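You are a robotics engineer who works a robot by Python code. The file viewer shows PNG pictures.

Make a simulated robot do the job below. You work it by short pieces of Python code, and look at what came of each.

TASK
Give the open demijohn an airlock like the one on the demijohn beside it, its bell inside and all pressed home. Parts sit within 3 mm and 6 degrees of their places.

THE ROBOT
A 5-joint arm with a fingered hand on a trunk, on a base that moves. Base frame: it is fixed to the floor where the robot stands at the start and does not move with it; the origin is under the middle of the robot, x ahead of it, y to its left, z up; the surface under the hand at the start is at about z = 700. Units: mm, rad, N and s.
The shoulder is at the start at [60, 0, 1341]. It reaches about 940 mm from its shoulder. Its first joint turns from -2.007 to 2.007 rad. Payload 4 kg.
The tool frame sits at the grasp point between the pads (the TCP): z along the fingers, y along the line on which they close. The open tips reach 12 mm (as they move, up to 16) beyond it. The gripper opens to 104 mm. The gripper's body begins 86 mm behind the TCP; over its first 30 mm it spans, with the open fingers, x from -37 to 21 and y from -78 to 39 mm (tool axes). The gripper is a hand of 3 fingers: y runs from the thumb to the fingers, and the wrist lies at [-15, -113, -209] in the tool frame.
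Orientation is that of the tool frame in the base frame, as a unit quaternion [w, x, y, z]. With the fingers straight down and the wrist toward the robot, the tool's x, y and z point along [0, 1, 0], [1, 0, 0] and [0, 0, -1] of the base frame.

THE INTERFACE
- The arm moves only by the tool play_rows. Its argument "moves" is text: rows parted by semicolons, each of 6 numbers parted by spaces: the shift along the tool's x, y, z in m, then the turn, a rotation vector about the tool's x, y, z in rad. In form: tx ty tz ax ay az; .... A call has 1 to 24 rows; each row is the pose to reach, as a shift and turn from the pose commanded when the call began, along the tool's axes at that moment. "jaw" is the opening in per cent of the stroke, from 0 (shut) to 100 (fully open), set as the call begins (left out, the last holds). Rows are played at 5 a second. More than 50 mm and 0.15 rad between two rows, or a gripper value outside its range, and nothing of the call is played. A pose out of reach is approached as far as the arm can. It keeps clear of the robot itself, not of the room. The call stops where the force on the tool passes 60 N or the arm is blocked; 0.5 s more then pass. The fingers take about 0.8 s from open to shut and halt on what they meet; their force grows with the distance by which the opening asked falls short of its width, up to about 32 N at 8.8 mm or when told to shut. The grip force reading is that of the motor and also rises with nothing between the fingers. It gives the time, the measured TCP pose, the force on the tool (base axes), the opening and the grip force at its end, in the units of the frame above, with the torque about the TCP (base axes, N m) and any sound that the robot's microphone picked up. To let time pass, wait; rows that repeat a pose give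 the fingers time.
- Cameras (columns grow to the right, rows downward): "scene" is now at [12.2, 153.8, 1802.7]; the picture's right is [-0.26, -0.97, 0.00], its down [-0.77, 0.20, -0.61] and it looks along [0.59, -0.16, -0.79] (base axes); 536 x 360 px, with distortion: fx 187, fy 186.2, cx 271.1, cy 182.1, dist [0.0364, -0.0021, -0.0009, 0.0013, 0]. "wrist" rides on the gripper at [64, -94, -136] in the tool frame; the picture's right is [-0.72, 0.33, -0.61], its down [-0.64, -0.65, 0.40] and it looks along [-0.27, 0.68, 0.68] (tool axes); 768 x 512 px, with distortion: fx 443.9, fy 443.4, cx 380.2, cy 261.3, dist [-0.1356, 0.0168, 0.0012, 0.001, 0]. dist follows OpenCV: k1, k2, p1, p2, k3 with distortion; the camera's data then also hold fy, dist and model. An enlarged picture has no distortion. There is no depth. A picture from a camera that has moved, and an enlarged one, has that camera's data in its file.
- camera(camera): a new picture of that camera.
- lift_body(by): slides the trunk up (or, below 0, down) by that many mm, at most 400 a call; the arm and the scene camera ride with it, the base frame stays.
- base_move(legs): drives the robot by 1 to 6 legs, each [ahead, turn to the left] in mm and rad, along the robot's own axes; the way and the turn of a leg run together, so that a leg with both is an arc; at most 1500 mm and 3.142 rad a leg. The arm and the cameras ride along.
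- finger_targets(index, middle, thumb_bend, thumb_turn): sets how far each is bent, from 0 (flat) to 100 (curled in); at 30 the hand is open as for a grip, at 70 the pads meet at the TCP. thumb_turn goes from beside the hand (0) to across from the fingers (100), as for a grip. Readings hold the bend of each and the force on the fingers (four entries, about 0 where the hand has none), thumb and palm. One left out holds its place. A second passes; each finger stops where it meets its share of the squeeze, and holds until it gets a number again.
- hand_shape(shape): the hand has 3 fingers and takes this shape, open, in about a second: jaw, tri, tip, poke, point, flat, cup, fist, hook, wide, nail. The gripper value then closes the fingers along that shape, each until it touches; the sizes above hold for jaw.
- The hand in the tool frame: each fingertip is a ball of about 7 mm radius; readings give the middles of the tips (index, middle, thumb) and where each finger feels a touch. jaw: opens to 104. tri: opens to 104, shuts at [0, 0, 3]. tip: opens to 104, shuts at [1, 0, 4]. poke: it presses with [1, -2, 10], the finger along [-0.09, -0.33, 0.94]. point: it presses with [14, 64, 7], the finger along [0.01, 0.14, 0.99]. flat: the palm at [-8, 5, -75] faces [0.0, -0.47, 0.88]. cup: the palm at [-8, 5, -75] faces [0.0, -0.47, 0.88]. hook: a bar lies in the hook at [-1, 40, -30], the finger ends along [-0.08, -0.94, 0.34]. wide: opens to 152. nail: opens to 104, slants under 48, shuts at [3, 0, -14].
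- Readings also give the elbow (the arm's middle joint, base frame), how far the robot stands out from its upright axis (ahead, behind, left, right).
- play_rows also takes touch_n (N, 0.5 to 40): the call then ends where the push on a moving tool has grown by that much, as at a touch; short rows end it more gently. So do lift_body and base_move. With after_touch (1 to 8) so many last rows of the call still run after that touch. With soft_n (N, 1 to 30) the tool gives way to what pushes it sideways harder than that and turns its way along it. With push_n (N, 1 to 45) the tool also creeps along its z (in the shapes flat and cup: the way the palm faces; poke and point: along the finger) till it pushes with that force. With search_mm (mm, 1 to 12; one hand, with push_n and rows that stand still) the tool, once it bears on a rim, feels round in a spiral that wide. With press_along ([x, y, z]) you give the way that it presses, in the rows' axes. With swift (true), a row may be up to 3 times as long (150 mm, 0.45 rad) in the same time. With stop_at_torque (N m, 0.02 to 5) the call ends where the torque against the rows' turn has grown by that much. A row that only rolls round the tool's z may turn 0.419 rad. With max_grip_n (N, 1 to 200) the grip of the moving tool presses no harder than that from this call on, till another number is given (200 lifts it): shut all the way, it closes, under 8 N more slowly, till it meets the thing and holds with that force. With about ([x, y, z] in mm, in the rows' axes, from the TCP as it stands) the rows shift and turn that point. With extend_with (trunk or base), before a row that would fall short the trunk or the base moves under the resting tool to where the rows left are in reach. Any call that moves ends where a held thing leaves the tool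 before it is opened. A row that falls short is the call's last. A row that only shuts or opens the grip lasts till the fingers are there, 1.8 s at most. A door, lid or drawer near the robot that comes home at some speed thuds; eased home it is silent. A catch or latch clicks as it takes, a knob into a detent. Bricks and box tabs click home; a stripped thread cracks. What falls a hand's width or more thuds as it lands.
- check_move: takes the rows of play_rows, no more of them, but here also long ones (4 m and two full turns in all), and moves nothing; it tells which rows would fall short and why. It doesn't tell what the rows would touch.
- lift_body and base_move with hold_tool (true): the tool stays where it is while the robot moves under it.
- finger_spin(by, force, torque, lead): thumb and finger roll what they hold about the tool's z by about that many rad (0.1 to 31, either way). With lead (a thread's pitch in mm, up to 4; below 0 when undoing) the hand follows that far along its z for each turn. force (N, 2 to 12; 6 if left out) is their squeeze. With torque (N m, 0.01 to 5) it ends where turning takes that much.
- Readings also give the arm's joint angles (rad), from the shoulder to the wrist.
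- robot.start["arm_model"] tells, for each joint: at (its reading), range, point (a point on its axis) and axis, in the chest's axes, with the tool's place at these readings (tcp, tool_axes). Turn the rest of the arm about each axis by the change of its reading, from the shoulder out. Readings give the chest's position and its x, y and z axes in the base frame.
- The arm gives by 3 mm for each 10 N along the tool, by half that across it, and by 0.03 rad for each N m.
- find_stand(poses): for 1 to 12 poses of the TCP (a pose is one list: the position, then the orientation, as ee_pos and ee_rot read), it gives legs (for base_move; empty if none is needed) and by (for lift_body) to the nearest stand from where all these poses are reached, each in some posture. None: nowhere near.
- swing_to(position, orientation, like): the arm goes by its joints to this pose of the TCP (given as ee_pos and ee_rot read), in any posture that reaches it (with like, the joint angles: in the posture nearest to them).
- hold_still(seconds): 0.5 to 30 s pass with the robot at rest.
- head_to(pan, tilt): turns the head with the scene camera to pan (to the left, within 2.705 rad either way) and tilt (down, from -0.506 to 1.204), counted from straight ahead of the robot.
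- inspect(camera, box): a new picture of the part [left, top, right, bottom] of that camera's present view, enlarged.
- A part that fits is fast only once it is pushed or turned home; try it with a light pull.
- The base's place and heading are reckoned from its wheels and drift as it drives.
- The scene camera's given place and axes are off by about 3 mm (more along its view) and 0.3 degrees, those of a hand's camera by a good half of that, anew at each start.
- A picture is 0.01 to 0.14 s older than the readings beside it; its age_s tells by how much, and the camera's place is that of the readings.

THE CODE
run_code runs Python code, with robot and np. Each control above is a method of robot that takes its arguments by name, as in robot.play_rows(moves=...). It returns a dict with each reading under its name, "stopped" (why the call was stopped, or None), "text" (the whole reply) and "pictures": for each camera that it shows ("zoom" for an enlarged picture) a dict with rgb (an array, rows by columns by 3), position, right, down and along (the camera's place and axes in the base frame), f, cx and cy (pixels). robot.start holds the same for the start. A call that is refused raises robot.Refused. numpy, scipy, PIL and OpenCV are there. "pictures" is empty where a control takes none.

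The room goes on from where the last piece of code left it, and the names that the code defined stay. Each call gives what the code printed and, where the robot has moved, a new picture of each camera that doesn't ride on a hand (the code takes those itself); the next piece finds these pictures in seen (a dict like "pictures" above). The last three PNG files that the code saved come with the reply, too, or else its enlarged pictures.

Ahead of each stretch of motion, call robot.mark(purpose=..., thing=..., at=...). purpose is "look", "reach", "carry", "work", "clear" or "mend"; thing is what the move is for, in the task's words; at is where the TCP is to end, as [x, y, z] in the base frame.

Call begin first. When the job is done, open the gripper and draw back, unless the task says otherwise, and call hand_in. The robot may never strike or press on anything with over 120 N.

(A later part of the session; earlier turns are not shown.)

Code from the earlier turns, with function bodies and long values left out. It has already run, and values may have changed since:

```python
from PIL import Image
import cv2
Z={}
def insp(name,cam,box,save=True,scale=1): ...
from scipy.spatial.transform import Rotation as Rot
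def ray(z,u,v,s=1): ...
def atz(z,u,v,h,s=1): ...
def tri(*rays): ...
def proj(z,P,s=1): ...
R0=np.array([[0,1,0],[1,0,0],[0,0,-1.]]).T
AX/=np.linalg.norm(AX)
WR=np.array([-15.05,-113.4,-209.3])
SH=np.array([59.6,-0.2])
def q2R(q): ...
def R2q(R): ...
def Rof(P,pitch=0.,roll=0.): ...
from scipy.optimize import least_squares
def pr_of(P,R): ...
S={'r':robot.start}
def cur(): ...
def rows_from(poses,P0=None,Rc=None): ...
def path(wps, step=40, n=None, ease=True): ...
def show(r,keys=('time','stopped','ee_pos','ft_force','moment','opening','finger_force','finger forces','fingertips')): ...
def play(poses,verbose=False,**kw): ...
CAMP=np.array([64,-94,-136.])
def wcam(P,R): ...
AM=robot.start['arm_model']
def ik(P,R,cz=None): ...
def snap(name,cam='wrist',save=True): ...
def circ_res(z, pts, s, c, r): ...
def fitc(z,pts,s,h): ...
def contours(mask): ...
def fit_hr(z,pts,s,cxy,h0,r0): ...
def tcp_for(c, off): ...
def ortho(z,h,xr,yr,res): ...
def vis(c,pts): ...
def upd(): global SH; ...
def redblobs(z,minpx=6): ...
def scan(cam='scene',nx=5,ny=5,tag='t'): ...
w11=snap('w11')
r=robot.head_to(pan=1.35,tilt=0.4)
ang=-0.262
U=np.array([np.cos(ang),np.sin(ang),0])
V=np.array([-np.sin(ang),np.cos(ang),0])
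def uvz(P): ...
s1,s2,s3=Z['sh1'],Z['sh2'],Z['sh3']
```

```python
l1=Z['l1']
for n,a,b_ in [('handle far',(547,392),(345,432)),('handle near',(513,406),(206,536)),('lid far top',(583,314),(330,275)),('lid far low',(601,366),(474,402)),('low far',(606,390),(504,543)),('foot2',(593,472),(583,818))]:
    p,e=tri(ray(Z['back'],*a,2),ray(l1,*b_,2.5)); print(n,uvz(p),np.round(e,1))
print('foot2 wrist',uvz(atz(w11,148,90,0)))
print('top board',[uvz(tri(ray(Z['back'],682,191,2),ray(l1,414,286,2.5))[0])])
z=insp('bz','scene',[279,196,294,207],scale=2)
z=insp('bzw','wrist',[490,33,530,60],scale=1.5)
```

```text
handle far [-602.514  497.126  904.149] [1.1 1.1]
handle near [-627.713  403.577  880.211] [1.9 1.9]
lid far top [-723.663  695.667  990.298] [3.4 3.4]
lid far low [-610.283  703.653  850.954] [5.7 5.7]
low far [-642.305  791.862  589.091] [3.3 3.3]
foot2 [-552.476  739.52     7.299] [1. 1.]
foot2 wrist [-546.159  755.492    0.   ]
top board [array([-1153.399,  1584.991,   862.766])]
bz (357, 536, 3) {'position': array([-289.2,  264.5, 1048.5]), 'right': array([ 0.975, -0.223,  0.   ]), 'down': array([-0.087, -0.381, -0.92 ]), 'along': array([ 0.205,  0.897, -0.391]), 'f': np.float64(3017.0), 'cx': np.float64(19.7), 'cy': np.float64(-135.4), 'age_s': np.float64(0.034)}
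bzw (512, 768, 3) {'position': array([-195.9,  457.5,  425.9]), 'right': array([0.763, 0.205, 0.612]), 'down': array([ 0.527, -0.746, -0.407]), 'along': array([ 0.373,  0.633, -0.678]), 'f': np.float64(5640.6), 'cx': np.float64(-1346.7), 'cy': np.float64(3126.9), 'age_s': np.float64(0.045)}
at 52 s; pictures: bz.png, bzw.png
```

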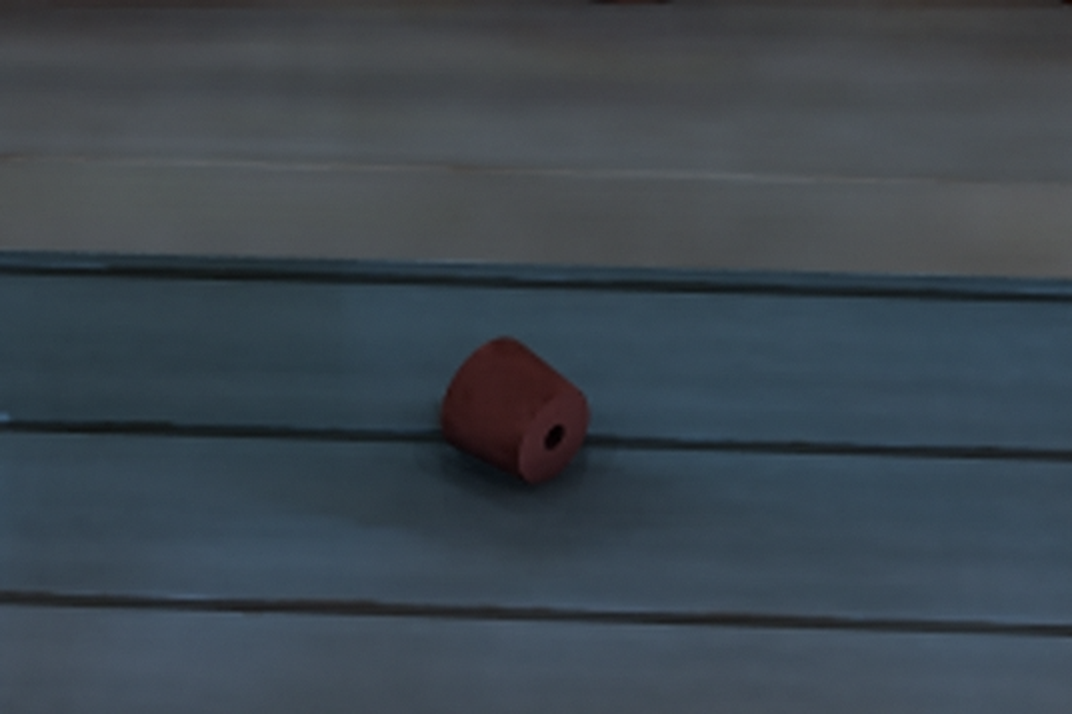

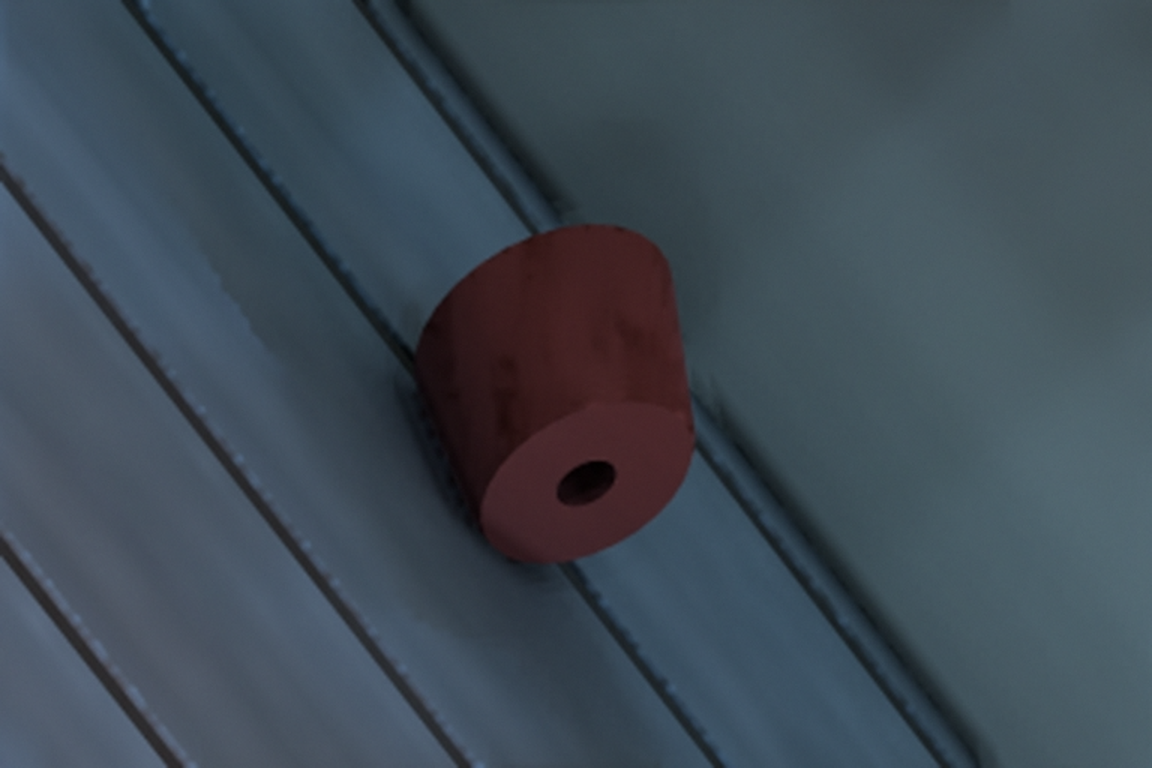

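```python
def circle3(c,n,r,k=72):
    n=np.array(n,float)/np.linalg.norm(n); a=np.cross(n,[0.3,0.5,0.81]); a/=np.linalg.norm(a); b=np.cross(n,a)
    t=np.linspace(0,2*np.pi,k,endpoint=False)
    return np.array(c)+r*(np.outer(np.cos(t),a)+np.outer(np.sin(t),b))
def sdist(poly,pts):
    h=cv2.convexHull(poly.astype(np.float32))[:,0,:].astype(float)
    # exact signed distance to a convex polygon (max over edges), smooth enough for fitting
    idx=[np.argmin(((poly-p)**2).sum(1)) for p in h]; h=poly[idx]
    e=np.roll(h,-1,0)-h; nn=np.stack([e[:,1],-e[:,0]],1); nn/=np.linalg.norm(nn,axis=1)[:,None]+1e-12
    if ((h.mean(0)-h)*nn).sum(1).mean()>0: nn=-nn
    return (np.einsum('pk,ek->pe',np.array(pts,float),nn)-(h*nn).sum(1)).max(1)
def lying(x,rw,rn,Lb):
    # x: centre x,y, azimuth of wide->narrow ; on a surface z=x[3]
    al=np.arctan2(rw-rn,Lb); n=np.array([np.cos(x[2])*np.cos(al),np.sin(x[2])*np.cos(al),-np.sin(al)])
    c=np.array([x[0],x[1],x[3]+(rw+rn)/2*np.cos(al)])
    return c,n
def cone_pts(c,n,rw,rn,Lb): return circle3(c-n*Lb/2,n,rw),circle3(c+n*Lb/2,n,rn)
sil=[(590,224),(630,228),(660,250),(672,280),(684,360),(695,440),(685,480),(655,518),(610,548),(560,563),(520,561),(490,540),(455,465),(420,380),(417,352),(430,315),(470,272),(530,238)]
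nar=[(695,440),(685,480),(655,518),(610,548),(560,563),(520,561),(490,540),(481,510),(497,470),(535,430),(590,405),(640,402),(682,413)]
def res(x):
    c,n=lying([x[0],x[1],x[2],0],21.6,x[3],x[4]); A,B=cone_pts(c,n,21.6,x[3],x[4])
    return np.r_[sdist(proj(Z['bzw'],np.vstack([A,B]),1.5),sil),sdist(proj(Z['bzw'],B,1.5),nar)]
so=least_squares(res,[280,2005,-1.0,18.5,32],x_scale=[1,10,0.1,1,1]); print(so.x,np.std(so.fun),uvz(np.r_[so.x[:2],0]),np.degrees(so.x[2]-ang))
sil2=[(503,337),(520,342),(555,370),(583,395),(590,415),(583,445),(563,473),(535,485),(520,478),(480,457),(447,435),(442,412),(450,383),(473,352)]
nar2=[(583,395),(590,415),(583,445),(563,473),(535,485),(520,478),(518,455),(528,425),(548,400),(570,390)]
def res(x):
    c,n=lying([x[0],x[1],x[2],0],21.6,x[3],x[4]); A,B=cone_pts(c,n,21.6,x[3],x[4])
    return np.r_[sdist(proj(Z['bz'],np.vstack([A,B]),2),sil2),sdist(proj(Z['bz'],B,2),nar2)]
so=least_squares(res,[280,2005,-1.0,18.5,32],x_scale=[1,10,0.1,1,1]); print(so.x,np.std(so.fun),uvz(np.r_[so.x[:2],0]),np.degrees(so.x[2]-ang))
```

```text
[ 288.488 1990.164   -1.054   17.782   32.854] 1.692368735269726 [-236.834 1996.969    0.   ] -45.37189442804625
[ 276.788 2000.87    -1.087   17.98    33.422] 1.1607731763128781 [-250.909 2004.279    0.   ] -47.253555651256214
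at 52 s; pictures: none, as the robot has not moved
```

```python
robot.mark(purpose='mend',thing='dropped bung of the airlock',at=[280,2000,23])
r=robot.base_move(legs=[[0,1.011]],hold_tool=True); S['r']=r; upd(); print(r['text'])
if r['stopped'] is None:
    r=robot.head_to(pan=0.0,tilt=0.6)
    r=robot.base_move(legs=[[600,0],[190,0.419]]); S['r']=r; upd(); print(r['text'])
w12=snap('w12')
```

```text
time: 56.7
ee_pos: [-119.8, 540.6, 290.7]
ee_rot: [0.004, 0.082, 0.997, 0.001]
ft_force: [0.6, 0.3, 0.0]
moment: [0.02, -0.02, -0.02]
opening: 75.5
finger_force: 0.0
shape: jaw
bend: [41.0, 40.0, 41.0, 99.0]
finger forces: [0.0, 0.0, 0.1, 0.0, 0.0, 0.1]
fingertips: [[6.4, 45.9, 3.6], [-10.4, 46.0, 4.2], [0.1, -47.8, 2.7]]
joint angles: [-0.993, 0.592, 0.0, 2.103, 0.0, -0.202, -0.01]
elbow: [-161.0, 241.3, 803.5]
trunk travel left (down, up): [-55.0, 935.0]
robot x, y, heading: [-251.4, 1.9, 0.408]
stands out: [388.0, 286.0, 505.0, 326.0]
chest position: [-249.8, 2.0, 541.7]
chest axes: [[0.9185, 0.3953, -0.0001], [-0.3953, 0.9185, -0.0002], [0.0, 0.0002, 1.0]]
head pan, tilt: [1.347, 0.401]
cut short: leg 1
time: 66.0
ee_pos: [331.3, 736.3, 290.9]
ee_rot: [0.003, 0.082, 0.997, 0.001]
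ft_force: [0.9, 1.2, 0.4]
moment: [0.03, 0.0, -0.01]
opening: 75.5
finger_force: 0.1
shape: jaw
bend: [41.0, 40.0, 41.0, 99.0]
finger forces: [0.1, 0.0, 0.0, 0.0, 0.1, 0.0]
fingertips: [[6.4, 45.9, 3.6], [-10.4, 46.0, 4.2], [0.1, -47.8, 2.7]]
joint angles: [-0.993, 0.592, 0.0, 2.103, 0.0, -0.202, -0.01]
elbow: [293.7, 434.1, 802.3]
trunk travel left (down, up): [-55.0, 935.0]
robot x, y, heading: [202.2, 197.4, 0.407]
stands out: [388.0, 286.0, 505.0, 326.0]
chest position: [200.9, 195.9, 543.1]
chest axes: [[0.9193, 0.3936, 0.0], [-0.3936, 0.9193, -0.0002], [-0.0001, 0.0002, 1.0]]
head pan, tilt: [0.002, 0.6]
stops so far: 1
stopped in leg 1: the robot was blocked (the scanner: something stands in the base's way); the commanded pose is now the measured one
at 66 s; pictures: scene, w12.png
```

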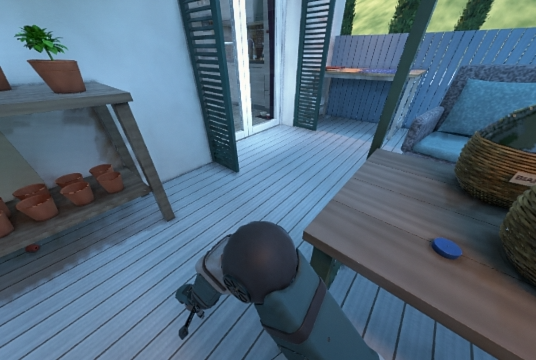

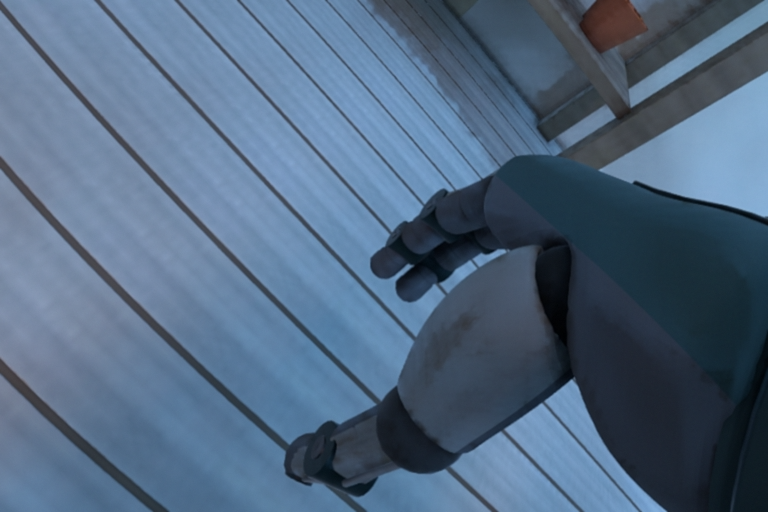

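```python
def base_room():
    x,y,h=S['r']['robot x, y, heading']; return np.r_[uvz(np.array([x,y,0]))[:2],np.degrees(h-ang)]
def bmove(legs,**kw):
    r=robot.base_move(legs=legs,**kw); S['r']=r; upd()
    tail=r['text'].split('head pan, tilt')[1].split('\n')[1:]
    print('base',r['robot x, y, heading'],'room',base_room(),'t',r['time'],'ee',r['ee_pos'],'F',r['ft_force'],'q',r['joint angles'],tail)
    return r['stopped'] is None and 'cut short' not in r['text']
print('cap now',atz(seen['scene'],446,245,714))
robot.mark(purpose='mend',thing='dropped bung of the airlock',at=[280,2000,23])
ok=bmove([[-230,0],[0,0.92]])
```

```text
cap now [516.307 147.964 714.   ]
base [-6.4, 108.0, 1.319] room [-34.155 102.657  90.585] t 70.0 ee [-353.2, 541.6, 290.4] F [-0.5, 0.0, 0.0] q [-0.993, 0.593, 0.0, 2.103, 0.0, -0.202, -0.012] ['stops so far: 1']
at 70 s; pictures: scene
```

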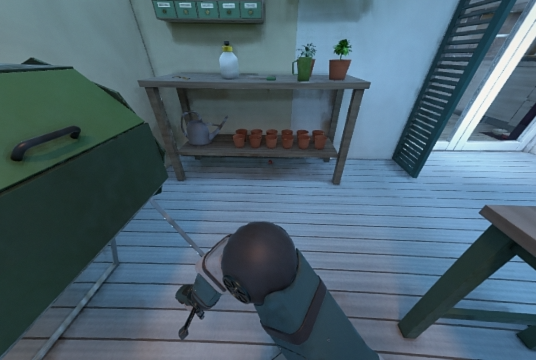

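```python
pts_=np.array(AM['point']);axs_=np.array(AM['axis']);at_=np.array(AM['at'])
def fk(q,r=None):
    r=r or S['r']; Rr=np.eye(3);t=np.zeros(3); joints={}
    for i in range(7):
        joints[i]=Rr@pts_[i]+t
        if np.linalg.norm(axs_[i])<0.5: continue
        Ri=Rot.from_rotvec(axs_[i]/np.linalg.norm(axs_[i])*(q[i]-at_[i])).as_matrix()
        t=t+Rr@(pts_[i]-Ri@pts_[i]); Rr=Rr@Ri
    C=np.array(r['chest axes']).T; c=np.array(r['chest position'])
    return C@(Rr@np.array(AM['tcp'])+t)+c, C@Rr@np.array(AM['tool_axes']).T, {k:C@v+c for k,v in joints.items()}
I3=np.eye(3).tolist()
for q,P,c in [([0.204,0.51,0,2.503,0,-0.616,-0.007],(469.2,-69.3,1074.6),(-0.3,-0.1,1340.7)),([-0.454,1.721,0,1.023,0,-0.248,-0.007],(605.5,283.4,731.3),(-0.3,0,1340.7)),([-0.96,1.593,0,0.641,0,0.681,1.604],(438.9,602.5,880.3),(-0.7,0.2,1341.2))]:
    print(fk(q,{'chest axes':I3,'chest position':c})[0]-P)
print(fk(S['r']['joint angles'])[0]-S['r']['ee_pos'])
def pr_theta(th):
    th=np.radians(th)
    def f(x):
        R=Rot.from_rotvec([0,x[0],0]).as_matrix()@Rot.from_rotvec(AX*x[1]).as_matrix()@R0
        return [R[2,1],R[2,0]-np.sin(th),R[2,2]+np.cos(th)]
    return least_squares(f,[-0.5*abs(th),th]).x
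for th in (-50,-45,45,70,74,78):
    x=pr_theta(th); R=Rot.from_rotvec([0,x[0],0]).as_matrix()@Rot.from_rotvec(AX*x[1]).as_matrix()@R0
    print(th,x,'y az',np.degrees(np.arctan2(R[1,1],R[0,1])),'z az',np.degrees(np.arctan2(R[1,2],R[0,2])),'wrist',R@WR,'cam',R@CAMP)
insp('arm1','scene',[165,210,390,360],scale=2)
```

```text
[-0.798 -0.21   0.137]
[ 0.46  -0.327  0.018]
[-1.1   -1.098  1.592]
[-0.119 -1.028 -1.059]
-50 [-0.386 -1.103] y az 45.47037545761537 z az -44.52962454889943 wrist [-186.928   24.812  146.064] cam [-169.517   34.899   38.392]
-45 [-0.325 -1.029] y az 43.17811877762459 z az -46.82188124495019 wrist [-176.683   22.568  158.639] cam [-165.318   38.807   50.912]
45 [-0.325  1.029] y az -43.17811877762459 z az 46.82188124495019 wrist [-191.247  -38.089  137.355] cam [-103.385   27.195  141.421]
70 [-0.648  1.355] y az -51.27278918322893 z az 38.727210816772725 wrist [-228.395  -37.797   57.442] cam [-141.431    7.075  106.655]
74 [-0.703  1.4  ] y az -51.90578454156242 z az 38.09421545843805 wrist [-231.565  -37.441   43.224] cam [-146.996    4.206   99.007]
78 [-0.758  1.444] y az -52.38920292179842 z az 37.61079707820162 wrist [-233.865  -37.02    28.795] cam [-152.208    1.399   90.877]
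arm1 (357, 536, 3) {'position': array([-167.8,  178.3, 1030.5]), 'right': array([ 0.968, -0.251,  0.   ]), 'down': array([-0.142, -0.547, -0.825]), 'along': array([ 0.207,  0.799, -0.565]), 'f': np.float64(451.5), 'cx': np.float64(253.7), 'cy': np.float64(-64.6), 'age_s': np.float64(0.044)}
at 70 s; pictures: arm1.png
```

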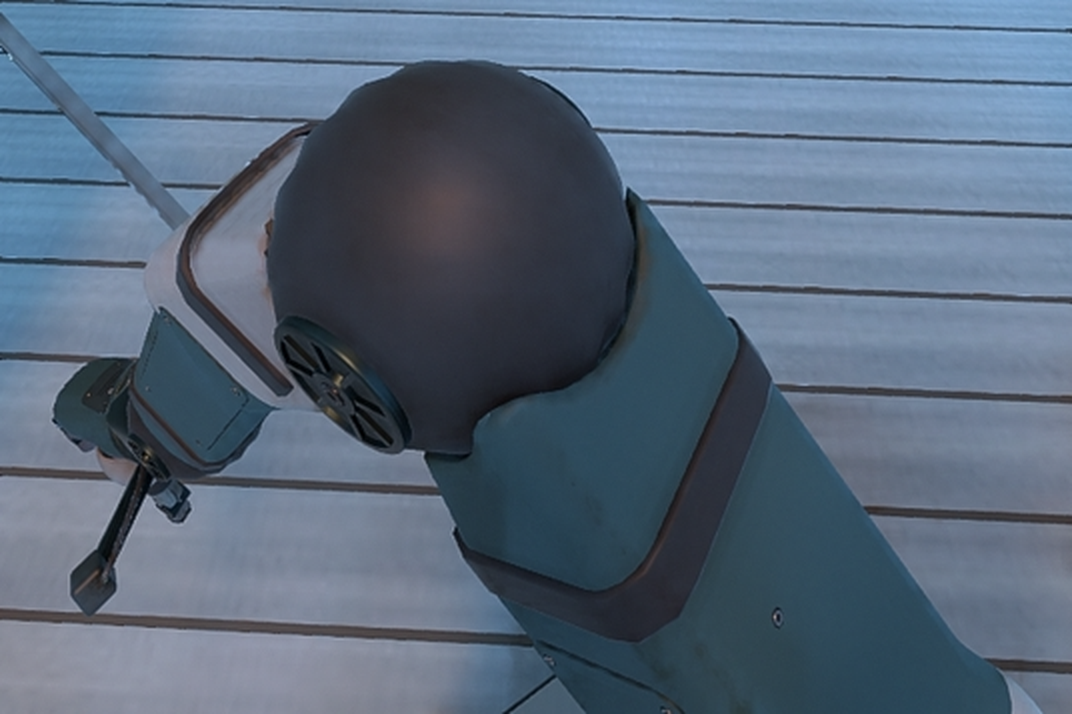

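```python
def draw_arm(z,q,r,s,name,half=(45,45),ds=(40,120,200,280)):
    im=np.array(Image.fromarray(z['rgb']).resize((int(z['rgb'].shape[1]*s),int(z['rgb'].shape[0]*s)),Image.LANCZOS))
    P,R,J=fk(q,r)
    W=J[5]; E=J[3]; fa=(J[4]-W)/np.linalg.norm(J[4]-W)
    lat=np.cross([0,0,1],W-J[1]); lat/=np.linalg.norm(lat); up=np.cross(fa,lat)
    if (E-W)@up>0: up=-up
    for d in ds:
        c=W+fa*d
        Q=np.array([c+a*half[0]*lat+b*half[1]*up for a,b in [(1,1),(1,-1),(-1,-1),(-1,1)]])
        cv2.polylines(im,[proj(z,Q,s).round().astype(np.int32)],True,(255,255,0),1)
    for X,rad in [(E,60),(W,45)]:
        d=X-z['position']; cv2.polylines(im,[proj(z,circle3(X,d,rad),s).round().astype(np.int32)],True,(255,0,0),1)
        cv2.circle(im,tuple(proj(z,X,s)[0].round().astype(int)),3,(255,0,0),-1)
    cv2.polylines(im,[proj(z,np.array([W,W+fa*352]),s).round().astype(np.int32)],False,(0,255,0),1)
    Image.fromarray(im).save(name)
draw_arm(Z['arm1'],S['r']['joint angles'],S['r'],2.5,'d1.png')
# picture e3 was taken with the arm at the pose of w8
P8=np.array([482.6,-50.9,1075.8]);sh=SH.copy();SH=np.array([59.6,-0.2]);R8=Rof(P8,-0.104,0);qq,_=ik(P8,R8,1341.2);SH=sh
q8=[-np.arctan2(R8[1,1],R8[0,1]),qq[0],0,qq[1],0,qq[2],0];r8={'chest axes':I3,'chest position':(-0.4,-0.2,1341.2)}
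draw_arm(Z['e3'],q8,r8,2.5,'d2.png')
```

```text
at 70 s; pictures: d1.png, d2.png
```

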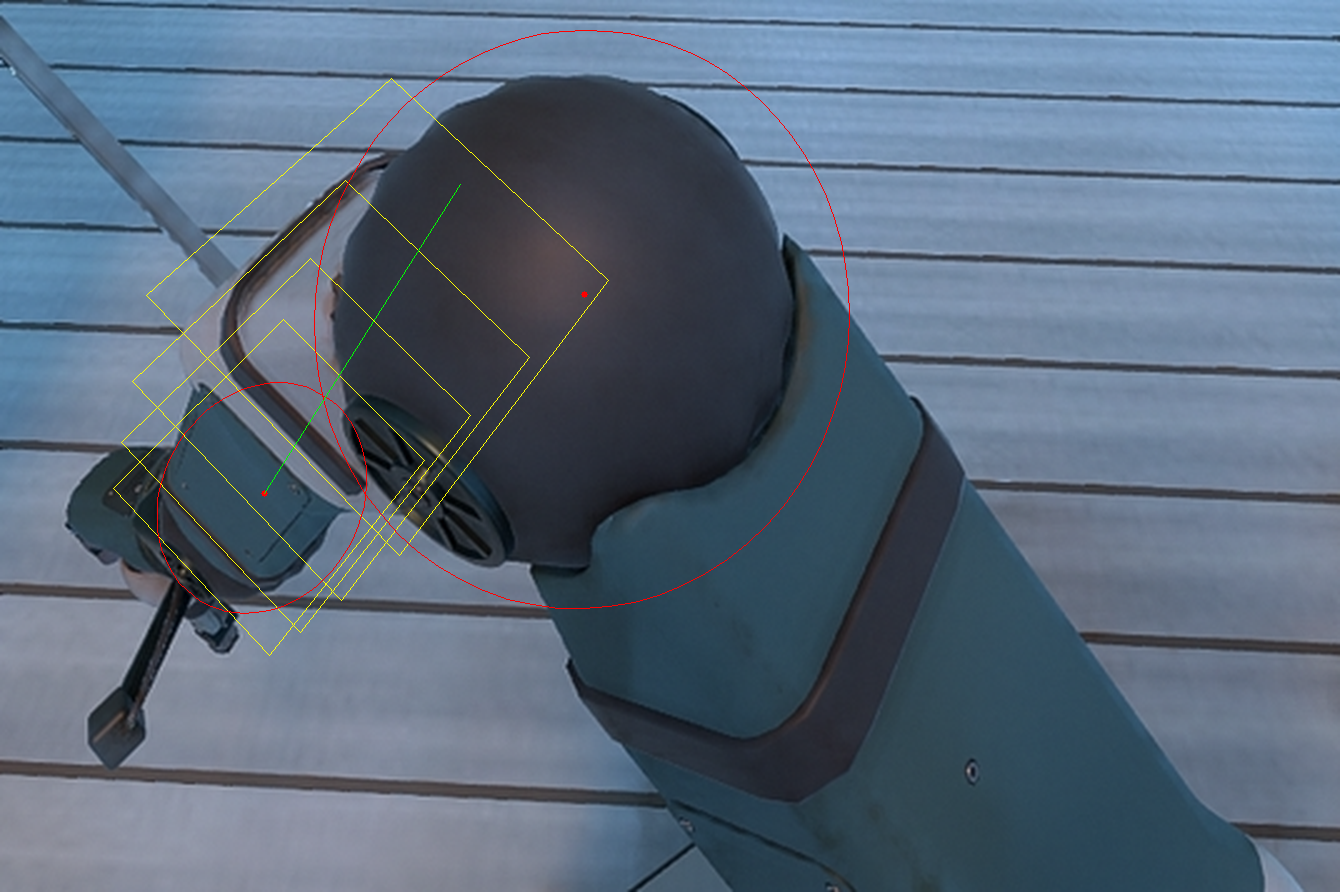

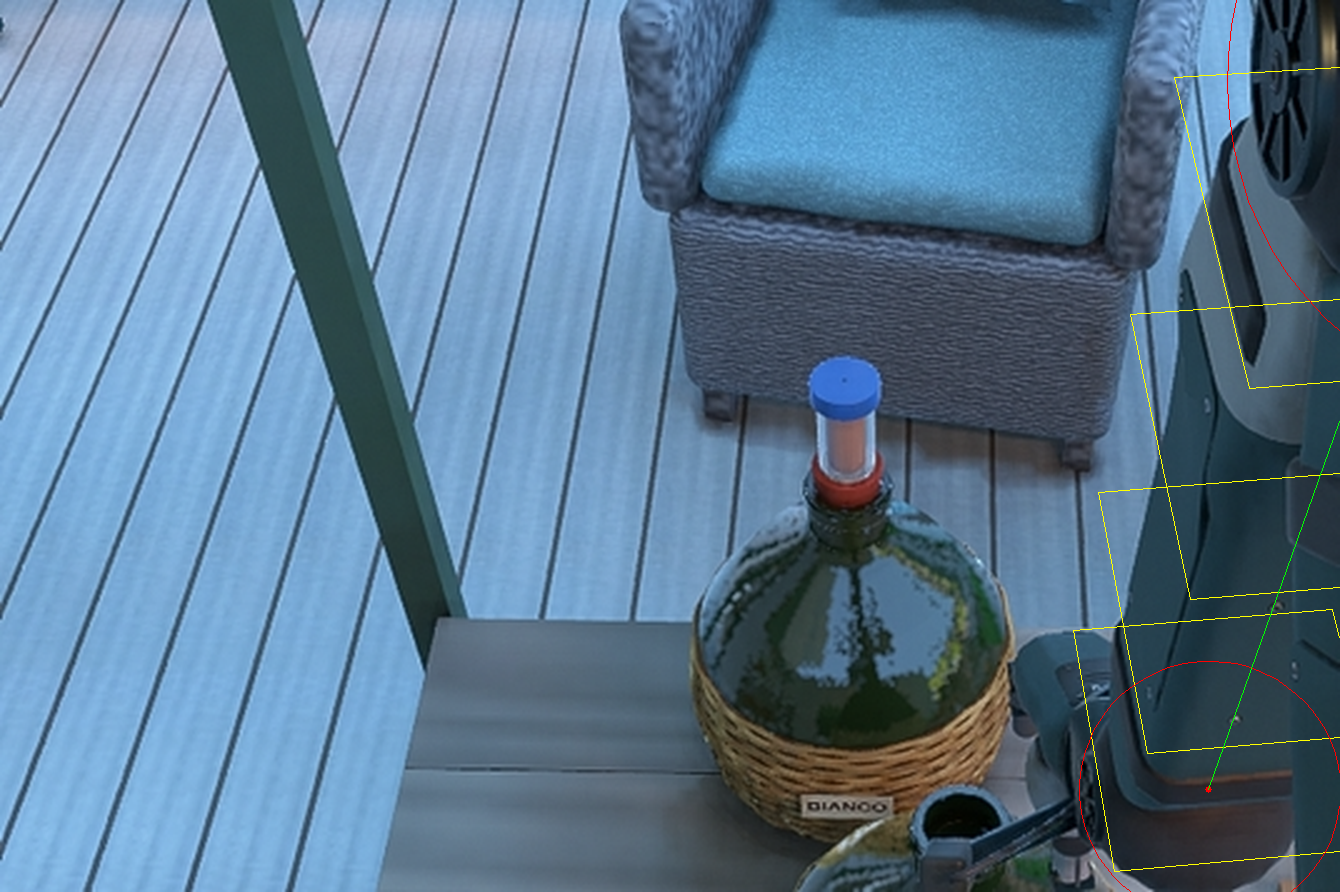

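```python
def Rl_(pt,ro): return Rot.from_rotvec([0,pt,0]).as_matrix()@Rot.from_rotvec(AX*ro).as_matrix()@R0
def pose_w(az,D,zw,pt,ro):
    # pose from the arm's azimuth (base frame), the shoulder-wrist distance and the wrist's height
    cz=S['r']['chest position'][2]; rw=np.sqrt(D*D-(cz-zw)**2)
    R=Rot.from_rotvec([0,0,az]).as_matrix()@Rl_(pt,ro)
    W=np.r_[SH+rw*np.array([np.cos(az),np.sin(az)]),zw]
    return W-R@WR,R
def Rof(P,pitch=0.,roll=0.):
    Rl=Rl_(pitch,roll); off=-(Rl@WR)[1]; d=np.array(P[:2])-SH
    psi=np.arctan2(d[1],d[0])-np.arcsin(off/np.linalg.norm(d))
    return Rot.from_rotvec([0,0,psi]).as_matrix()@Rl
h=S['r']['robot x, y, heading'][2]
pt,ro=pr_theta(78)
Pa,_=pose_w(h+0.45,520,330,pt*0.45,ro*0.45)
Pb,_=pose_w(h+0.1,640,170,pt*0.9,ro*0.9)
Pc,_=pose_w(h,690,110,pt,ro)
ps=path([tuple(Pa)+(pt*0.45,ro*0.45),tuple(Pb)+(pt*0.9,ro*0.9),tuple(Pc)+(pt,ro)],step=44)
for p,R in ps: print(uvz(p),ik(p,R))
cm=robot.check_move(moves=rows_from(ps))['text']; print(len(ps),cm)
if cm.startswith('every'):
    r=play(ps); upd()
    if r['stopped'] is None and np.linalg.norm(np.array(r['ee_pos'])-Pc)<15:
        ok=bmove([[440,0],[160,0.112]])
        w13=snap('w13')
```

```text
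[-478.511  448.483  284.84 ] (array([ 0.616,  2.087, -0.222]), np.float64(414.06931102662804))
[-471.811  481.808  273.844] (array([ 0.666,  2.056, -0.27 ]), np.float64(422.7418259488293))
[-463.942  514.569  263.013] (array([ 0.717,  2.021, -0.316]), np.float64(432.2657634263925))
[-454.883  546.678  252.345] (array([ 0.768,  1.983, -0.361]), np.float64(442.49399423236446))
[-444.604  578.034  241.84 ] (array([ 0.82 ,  1.943, -0.404]), np.float64(453.2821175087587))
[-433.073  608.522  231.503] (array([ 0.873,  1.901, -0.447]), np.float64(464.48887500238374))
[-420.253  638.009  221.338] (array([ 0.926,  1.856, -0.489]), np.float64(475.9757192450972))
[-406.104  666.345  211.356] (array([ 0.979,  1.81 , -0.531]), np.float64(487.60623490533857))
[-390.584  693.353  201.569] (array([ 1.033,  1.763, -0.573]), np.float64(499.2443555698805))
[-373.653  718.833  191.996] (array([ 1.086,  1.715, -0.616]), np.float64(510.75332364617645))
[-355.289  742.571  182.685] (array([ 1.141,  1.667, -0.66 ]), np.float64(522.0014060556501))
[-335.871  765.047  174.479] (array([ 1.193,  1.618, -0.702]), np.float64(533.2422536528433))
[-315.608  786.602  167.368] (array([ 1.246,  1.565, -0.742]), np.float64(544.8416612408603))
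[-294.464  807.248  160.88 ] (array([ 1.298,  1.509, -0.778]), np.float64(556.9969233650028))
[-272.373  826.973  154.617] (array([ 1.353,  1.446, -0.81 ]), np.float64(569.8528897546896))
[-249.241  845.731  148.216] (array([ 1.41 ,  1.377, -0.838]), np.float64(583.5155988187863))
[-224.951  863.432  141.317] (array([ 1.472,  1.298, -0.86 ]), np.float64(598.0595163563563))
[-199.366  879.934  133.537] (array([ 1.539,  1.209, -0.876]), np.float64(613.5303505142589))
[-172.338  895.022  124.443] (array([ 1.613,  1.105, -0.884]), np.float64(629.9409221970343))
[-143.755  908.483  113.324] (array([ 1.699,  0.98 , -0.879]), np.float64(647.4471147104249))
[-113.961  920.793   98.867] (array([ 1.808,  0.812, -0.851]), np.float64(667.0777221400482))
[-91.042 929.204  86.876] (array([ 1.915,  0.635, -0.802]), np.float64(682.6449474682207))
[-80.182 932.849  81.205] (array([ 1.983,  0.517, -0.762]), np.float64(690.0000000000001))
23 every row is in reach
fingertips at the last pose, as now bent (base frame): [[205.0, 944.0, 86.0], [206.0, 940.0, 69.0], [120.0, 905.0, 80.0]]
time=75.0; stopped=None; ee_pos=[163.6, 920.3, 80.3]; ft_force=[-0.5, -0.4, -1.1]; moment=[-0.03, -0.03, 0.01]; opening=75.5; finger_force=0.0; finger forces=[0.1, 0.1, 0.1, 0.0, 0.0, 0.0]; fingertips=[[6.4, 45.9, 3.6], [-10.4, 46.0, 4.2], [0.1, -47.8, 2.7]]
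  tool z [-0.385  0.9   -0.206] y [ 0.92   0.393 -0.001] chest z 541.9
base [127.6, 680.7, 1.422] room [-53.065 690.52   96.486] t 78.8 ee [215.4, 1505.2, 81.2] F [-0.4, -0.4, 0.1] q [-0.003, 1.984, 0.0, 0.52, 0.0, -0.766, 1.445] ['stops so far: 1']
at 79 s; pictures: scene, w13.png
```

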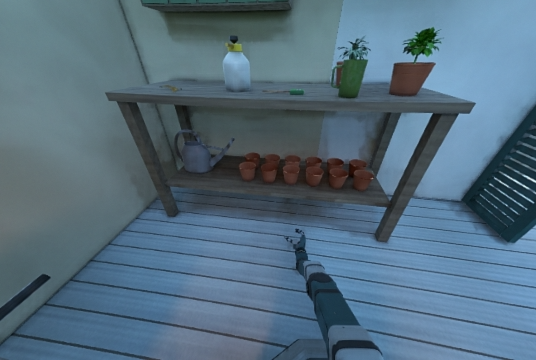

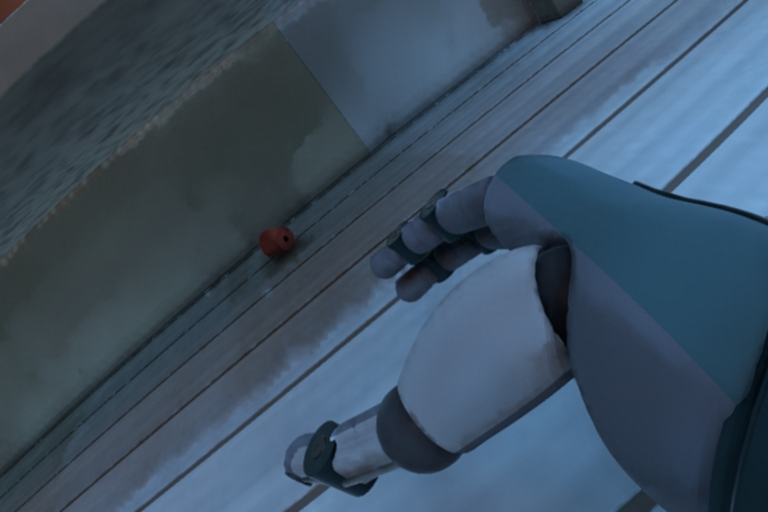

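```python
z=insp('bzw2','wrist',[245,218,311,262],scale=1.5)
z=insp('edge_w','wrist',[0,0,210,140],scale=1.5)
z=insp('sh4','scene',[150,150,410,290],scale=2.5)
```

```text
bzw2 (512, 768, 3) {'position': array([ 192. , 1355.8,  170.9]), 'right': array([ 0.651, -0.494, -0.577]), 'down': array([-0.698, -0.09 , -0.711]), 'along': array([ 0.299,  0.865, -0.403]), 'f': np.float64(5028.8), 'cx': np.float64(1555.3), 'cy': np.float64(501.3), 'age_s': np.float64(0.031)}
edge_w (512, 768, 3) {'position': array([ 192. , 1355.8,  170.9]), 'right': array([ 0.651, -0.494, -0.577]), 'down': array([-0.698, -0.09 , -0.711]), 'along': array([ 0.299,  0.865, -0.403]), 'f': np.float64(1172.7), 'cx': np.float64(1228.9), 'cy': np.float64(844.0), 'age_s': np.float64(0.031)}
sh4 (357, 536, 3) {'position': array([ -37. ,  732. , 1030.5]), 'right': array([ 0.989, -0.147,  0.   ]), 'down': array([-0.083, -0.559, -0.825]), 'along': array([ 0.121,  0.816, -0.565]), 'f': np.float64(392.6), 'cx': np.float64(250.8), 'cy': np.float64(99.8), 'age_s': np.float64(0.053)}
at 79 s; pictures: bzw2.png, edge_w.png, sh4.png
```

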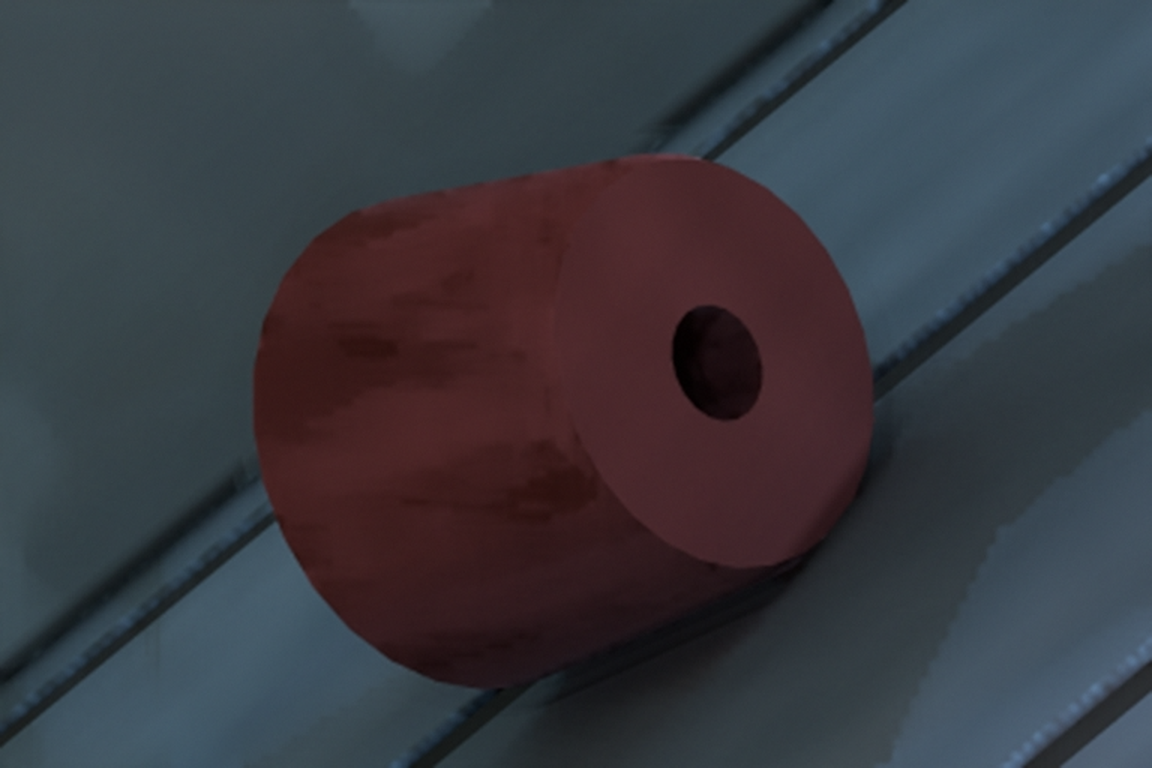

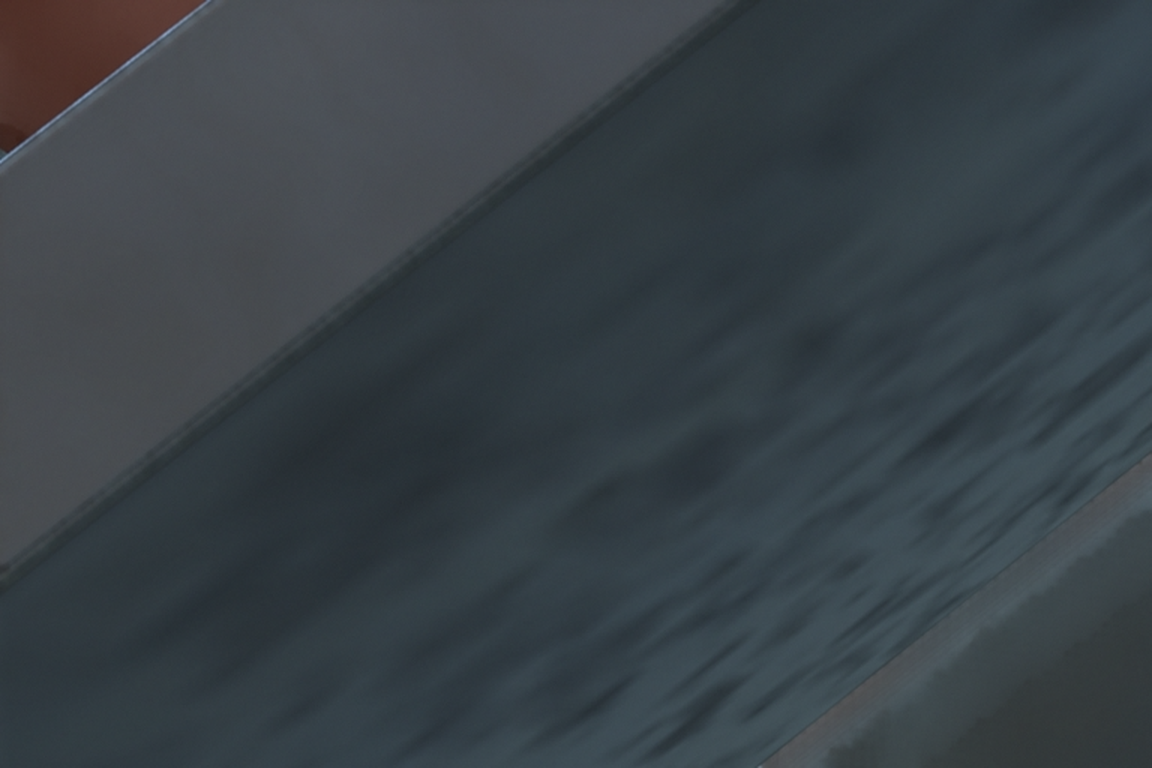

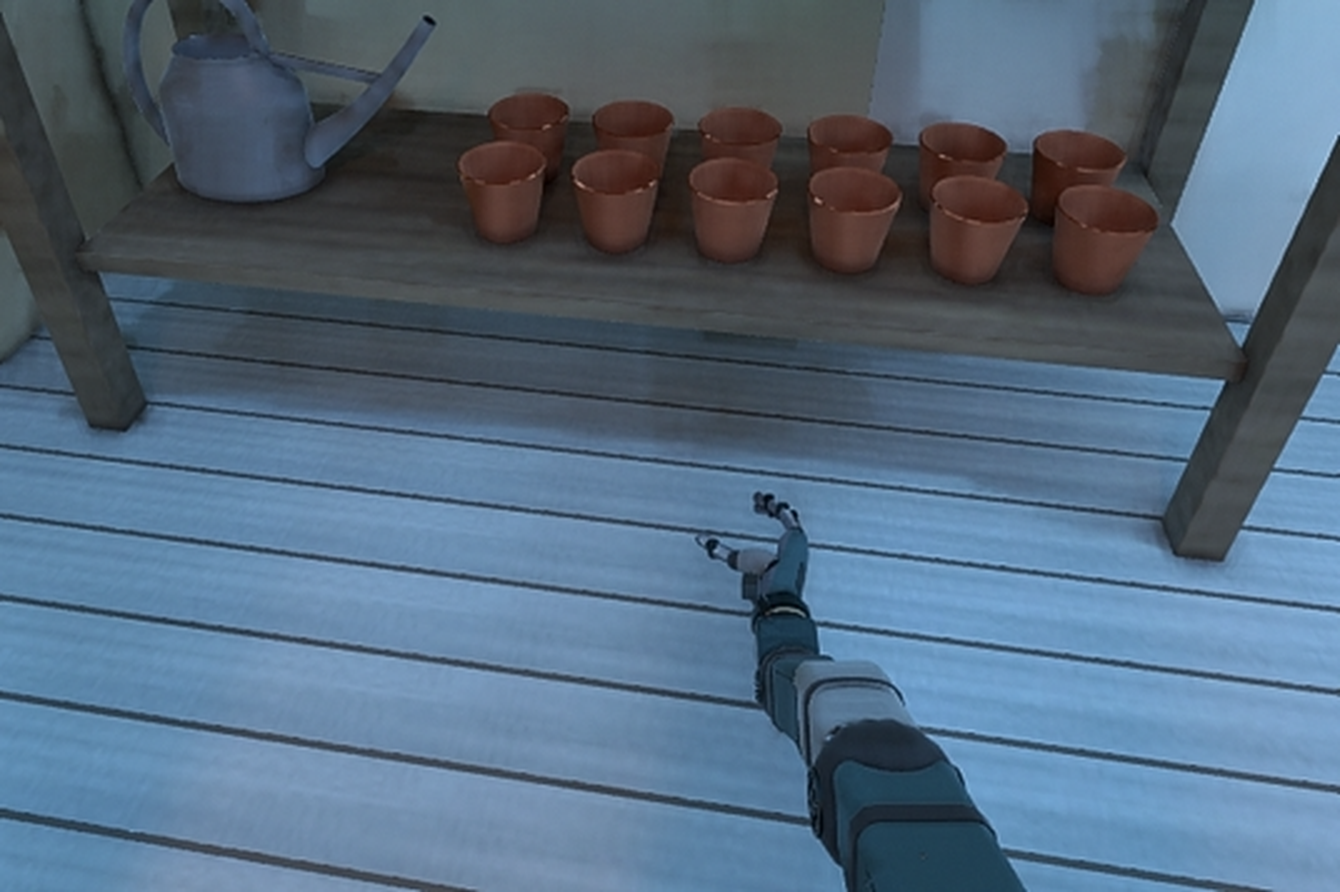

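```python
RW,RN,LB=21.6,17.9,33.
sil=[(660,153),(700,159),(745,175),(795,212),(835,268),(862,335),(874,410),(866,470),(840,515),(800,556),(500,688),(450,680),(390,655),(335,610),(285,535),(260,460),(254,385),(266,315),(296,257),(350,214)]
nar=[(660,155),(700,159),(745,175),(795,212),(835,268),(862,335),(874,410),(866,470),(840,515),(800,556),(750,568),(690,553),(630,510),(583,445),(556,370),(557,285),(580,210),(620,168)]
def fit_lying(z,sil,nar,s,x0,free_z=False,wide=None):
    def res(x):
        c,n=lying([x[0],x[1],x[2],x[3] if free_z else x0[3]],RW,RN,LB); A,B=cone_pts(c,n,RW,RN,LB)
        out=[sdist(proj(z,np.vstack([A,B]),s),sil)]
        if nar is not None: out.append(sdist(proj(z,B,s),nar))
        if wide is not None: out.append(sdist(proj(z,A,s),wide))
        return np.concatenate(out)
    so=least_squares(res,x0 if free_z else x0[:3],loss='soft_l1'); x=np.r_[so.x,x0[3]][:4]
    c,n=lying(x,RW,RN,LB); print('fit',x,'rms px',np.std(so.fun).round(2),'room',uvz(c),'az room',np.degrees(x[2]-ang).round(1))
    return c,n
c,n=fit_lying(Z['bzw2'],sil,nar,1.5,[280,2000,-1.05,0]); fit_lying(Z['bzw2'],sil,nar,1.5,[280,2000,-1.05,0],True)
def plane_of(z,a,b,s):
    o,d1=ray(z,*a,s);_,d2=ray(z,*b,s);nn=np.cross(d1,d2);return o,nn/np.linalg.norm(nn)
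for a,b_,nm in [(((5,590),(750,3)),((100,272),(1228,380)),'lower edge'),(((3,160),(210,2)),((85,254),(1245,361)),'upper edge')]:
    o,nn=plane_of(Z['sh4'],*b_,2.5)
    for uv in a:
        o2,d=ray(Z['edge_w'],*uv,1.5); print(nm,uvz(o2+d*((o-o2)@nn)/(d@nn)))
print('legs',[uvz(atz(Z['sh4'],*uv,0,2.5)) for uv in [(110,429),(1200,559)]])
print('wall',[uvz(atz(Z['bzw2'],*uv,0,1.5)) for uv in [(2,680),(830,2)]])
```

```text
fit [ 307.416 1986.257   24.085    0.   ] rms px 1.94 room [-217.541 1998.098   19.627] az room 1395.0
fit [ 305.859 1980.03    25.775   -1.251] rms px 29.98 room [-217.432 1991.681   18.376] az room 1491.8
lower edge [-265.736 1640.252  270.284]
lower edge [-152.622 1635.931  270.354]
upper edge [-228.947 1638.317  299.645]
upper edge [-199.812 1637.406  299.547]
legs [array([-1098.702,  1644.144,     0.   ]), array([ 406.45 , 1584.116,    0.   ])]
wall [array([-293.647, 2152.492,    0.   ]), array([-182.613, 2146.907,    0.   ])]
at 79 s; pictures: none, as the robot has not moved
```

```python
BUNG=c.copy()
q=np.array(S['r']['joint angles'])
def solve_q(q3,zw_rel,hand_pitch_down,q1,roll):
    def f(x):
        qq=[q1,x[0],0,q3,0,x[1],roll]; P,R,J=fk(qq)
        a=R@np.array([0,0.6018,0.7986])
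        return [J[5][2]-S['r']['chest position'][2]-zw_rel,(np.arcsin(-a[2])-hand_pitch_down)*300]
    x=least_squares(f,[2.1,-0.6]).x; return [q1,x[0],0,q3,0,x[1],roll]
qt=solve_q(0.07,55-487.3,np.radians(-1.0),q[0],1.56)
Pt,Rt,J=fk(qt); print(np.round(qt,3),Pt,J[5],np.linalg.norm(J[5]-J[1]),uvz(Pt))
dP=np.array(S['r']['ee_pos'])-fk(q)[0]; print('model offset',dP)
robot.mark(purpose='mend',thing='dropped bung of the airlock',at=BUNG.round().tolist())
try:
    r=robot.swing_to(position=(Pt+dP).tolist(),orientation=[float(v) for v in R2q(Rt)],like=[float(v) for v in qt]); S['r']=r; upd(); print(r['text'])
except robot.Refused as e: print('refused',e)
```

```text
[-0.003  2.205  0.     0.07   0.    -0.722  1.56 ] [ 218.274 1514.5    128.158] [ 219.027 1276.733  109.4  ] 696.1184373279247 [-181.45  1519.351  128.158]
model offset [-0.003  0.243  1.333]
time: 79.7
ee_pos: [217.2, 1515.1, 132.1]
ee_rot: [-0.607, 0.354, 0.609, 0.368]
ft_force: [-0.5, 0.1, 0.4]
moment: [-0.02, 0.0, 0.01]
opening: 75.5
finger_force: 0.0
shape: jaw
bend: [41.0, 40.0, 41.0, 99.0]
finger forces: [0.0, 0.0, 0.0, 0.1, 0.1, 0.0]
fingertips: [[6.4, 45.9, 3.6], [-10.4, 46.0, 4.2], [0.1, -47.8, 2.7]]
joint angles: [-0.002, 2.028, 0.0, 0.41, 0.0, -0.885, 1.56]
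elbow: [181.9, 1022.4, 357.7]
trunk travel left (down, up): [-55.0, 935.0]
robot x, y, heading: [127.6, 680.4, 1.422]
stands out: [881.0, 286.0, 326.0, 326.0]
chest position: [130.4, 677.4, 541.8]
chest axes: [[0.1489, 0.9889, 0.0], [-0.9889, 0.1489, -0.0001], [-0.0001, 0.0, 1.0]]
head pan, tilt: [0.002, 0.6]
stops so far: 1
at 80 s; pictures: scene
```

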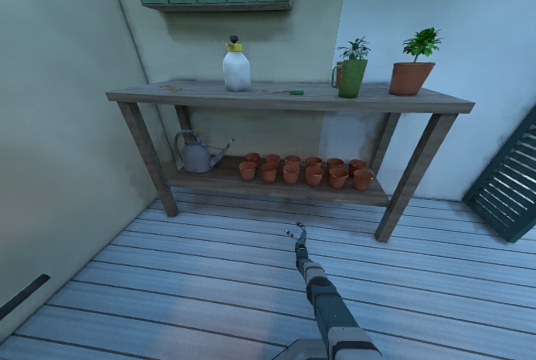

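```python
P,R=cur(); q=S['r']['joint angles']; _,_,J=fk(q); d=(J[5]-J[1]); print(np.linalg.norm(d)); d/=np.linalg.norm(d)
for e in (1,2,3,4,5,6,8,10,14,20):
    print(e,robot.check_move(moves=rows_from([(P+d*e,R)]))['text'].split('\n')[0][:200])
def clearance(q,r=None,ve=1636.5):
    P,R,J=fk(q,r); W=J[5]; fa=(J[4]-W)/np.linalg.norm(J[4]-W)
    return np.degrees(np.arcsin(fa[2])),W
for q3 in (0.41,0.3,0.213,0.12,0.05):
    qq=solve_q(q3,50-487.3,0.2,0,1.45); sl,W=clearance(qq); sl=np.radians(sl)
    print(q3,np.degrees(sl),[round(220*np.cos(sl)-dd*np.sin(sl),1) for dd in (144,132,120,100)])
```

```text
694.6605361720174
1 every row is in reach
2 every row is in reach
3 every row is in reach
4 every row is in reach
5 every row is in reach
6 would fall short: row 1 (row 1: the arm is stretched; short by 3.0 mm and 0.0 rad; the last pose is in reach with the trunk moved by -50.0 mm; with extend_with the robot looks for a place from which t
8 would fall short: row 1 (row 1: the arm is stretched; short by 6.0 mm and 0.0 rad; the last pose is in reach with the trunk moved by -50.0 mm; with extend_with the robot looks for a place from which t
10 would fall short: row 1 (row 1: the arm is stretched; short by 8.0 mm and 0.0 rad; the last pose is in reach with the trunk moved by -50.0 mm; with extend_with the robot looks for a place from which t
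14 would fall short: row 1 (row 1: the arm is stretched; short by 12.0 mm and 0.0 rad; the last pose is in reach with the trunk moved by -50.0 mm; with extend_with the robot looks for a place from which 
20 would fall short: row 1 (row 1: the arm is stretched; short by 18.0 mm and 0.0 rad; the last pose is in reach with the trunk moved by -50.0 mm; with extend_with the robot looks for a place from which 
0.41 50.52720142757091 [np.float64(28.7), np.float64(38.0), np.float64(47.2), np.float64(62.7)]
0.3 47.26604191123545 [np.float64(43.5), np.float64(52.3), np.float64(61.1), np.float64(75.8)]
0.213 44.78607410085837 [np.float64(54.7), np.float64(63.2), np.float64(71.6), np.float64(85.7)]
0.12 42.23157717835547 [np.float64(66.1), np.float64(74.2), np.float64(82.2), np.float64(95.7)]
0.05 40.375181594717134 [np.float64(74.3), np.float64(82.1), np.float64(89.9), np.float64(102.8)]
at 80 s; pictures: scene
```

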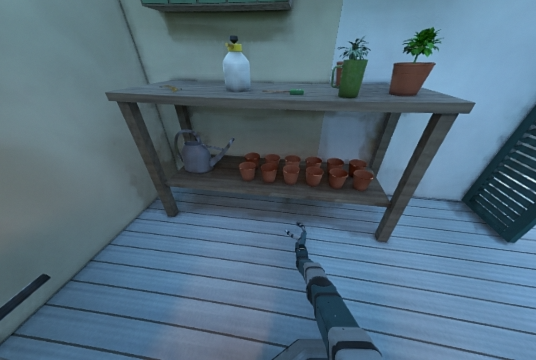

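```python
qt=solve_q(0.12,54-487.3,np.radians(-1.0),q[0],1.56)
Pt,Rt,J=fk(qt); print(np.round(qt,3),Pt,np.linalg.norm(J[5]-J[1]))
try:
    r=robot.swing_to(position=Pt.tolist(),orientation=[float(v) for v in R2q(Rt)],like=[float(v) for v in qt]); S['r']=r; upd(); print(r['text'])
except robot.Refused as e: print('refused',e)
```

```text
[-0.002  2.18   0.     0.12   0.    -0.747  1.56 ] [ 219.115 1514.698  127.258] 697.2016032762881
time: 80.5
ee_pos: [219.6, 1513.8, 127.0]
ee_rot: [-0.606, 0.355, 0.609, 0.368]
ft_force: [-0.5, 0.2, -0.2]
moment: [-0.01, -0.01, 0.03]
opening: 75.5
finger_force: 0.0
shape: jaw
bend: [41.0, 40.0, 41.0, 99.0]
finger forces: [0.0, 0.0, 0.0, 0.1, 0.0, 0.0]
fingertips: [[6.4, 45.9, 3.6], [-10.4, 46.0, 4.2], [0.1, -47.8, 2.7]]
joint angles: [-0.002, 2.066, 0.0, 0.344, 0.0, -0.855, 1.56]
elbow: [180.3, 1014.6, 350.5]
trunk travel left (down, up): [-55.0, 935.0]
robot x, y, heading: [127.6, 680.5, 1.422]
stands out: [881.0, 286.0, 326.0, 326.0]
chest position: [130.5, 677.5, 541.7]
chest axes: [[0.1489, 0.9889, -0.0001], [-0.9889, 0.1489, -0.0001], [-0.0001, 0.0002, 1.0]]
head pan, tilt: [0.002, 0.6]
stops so far: 1
at 81 s; pictures: scene
```

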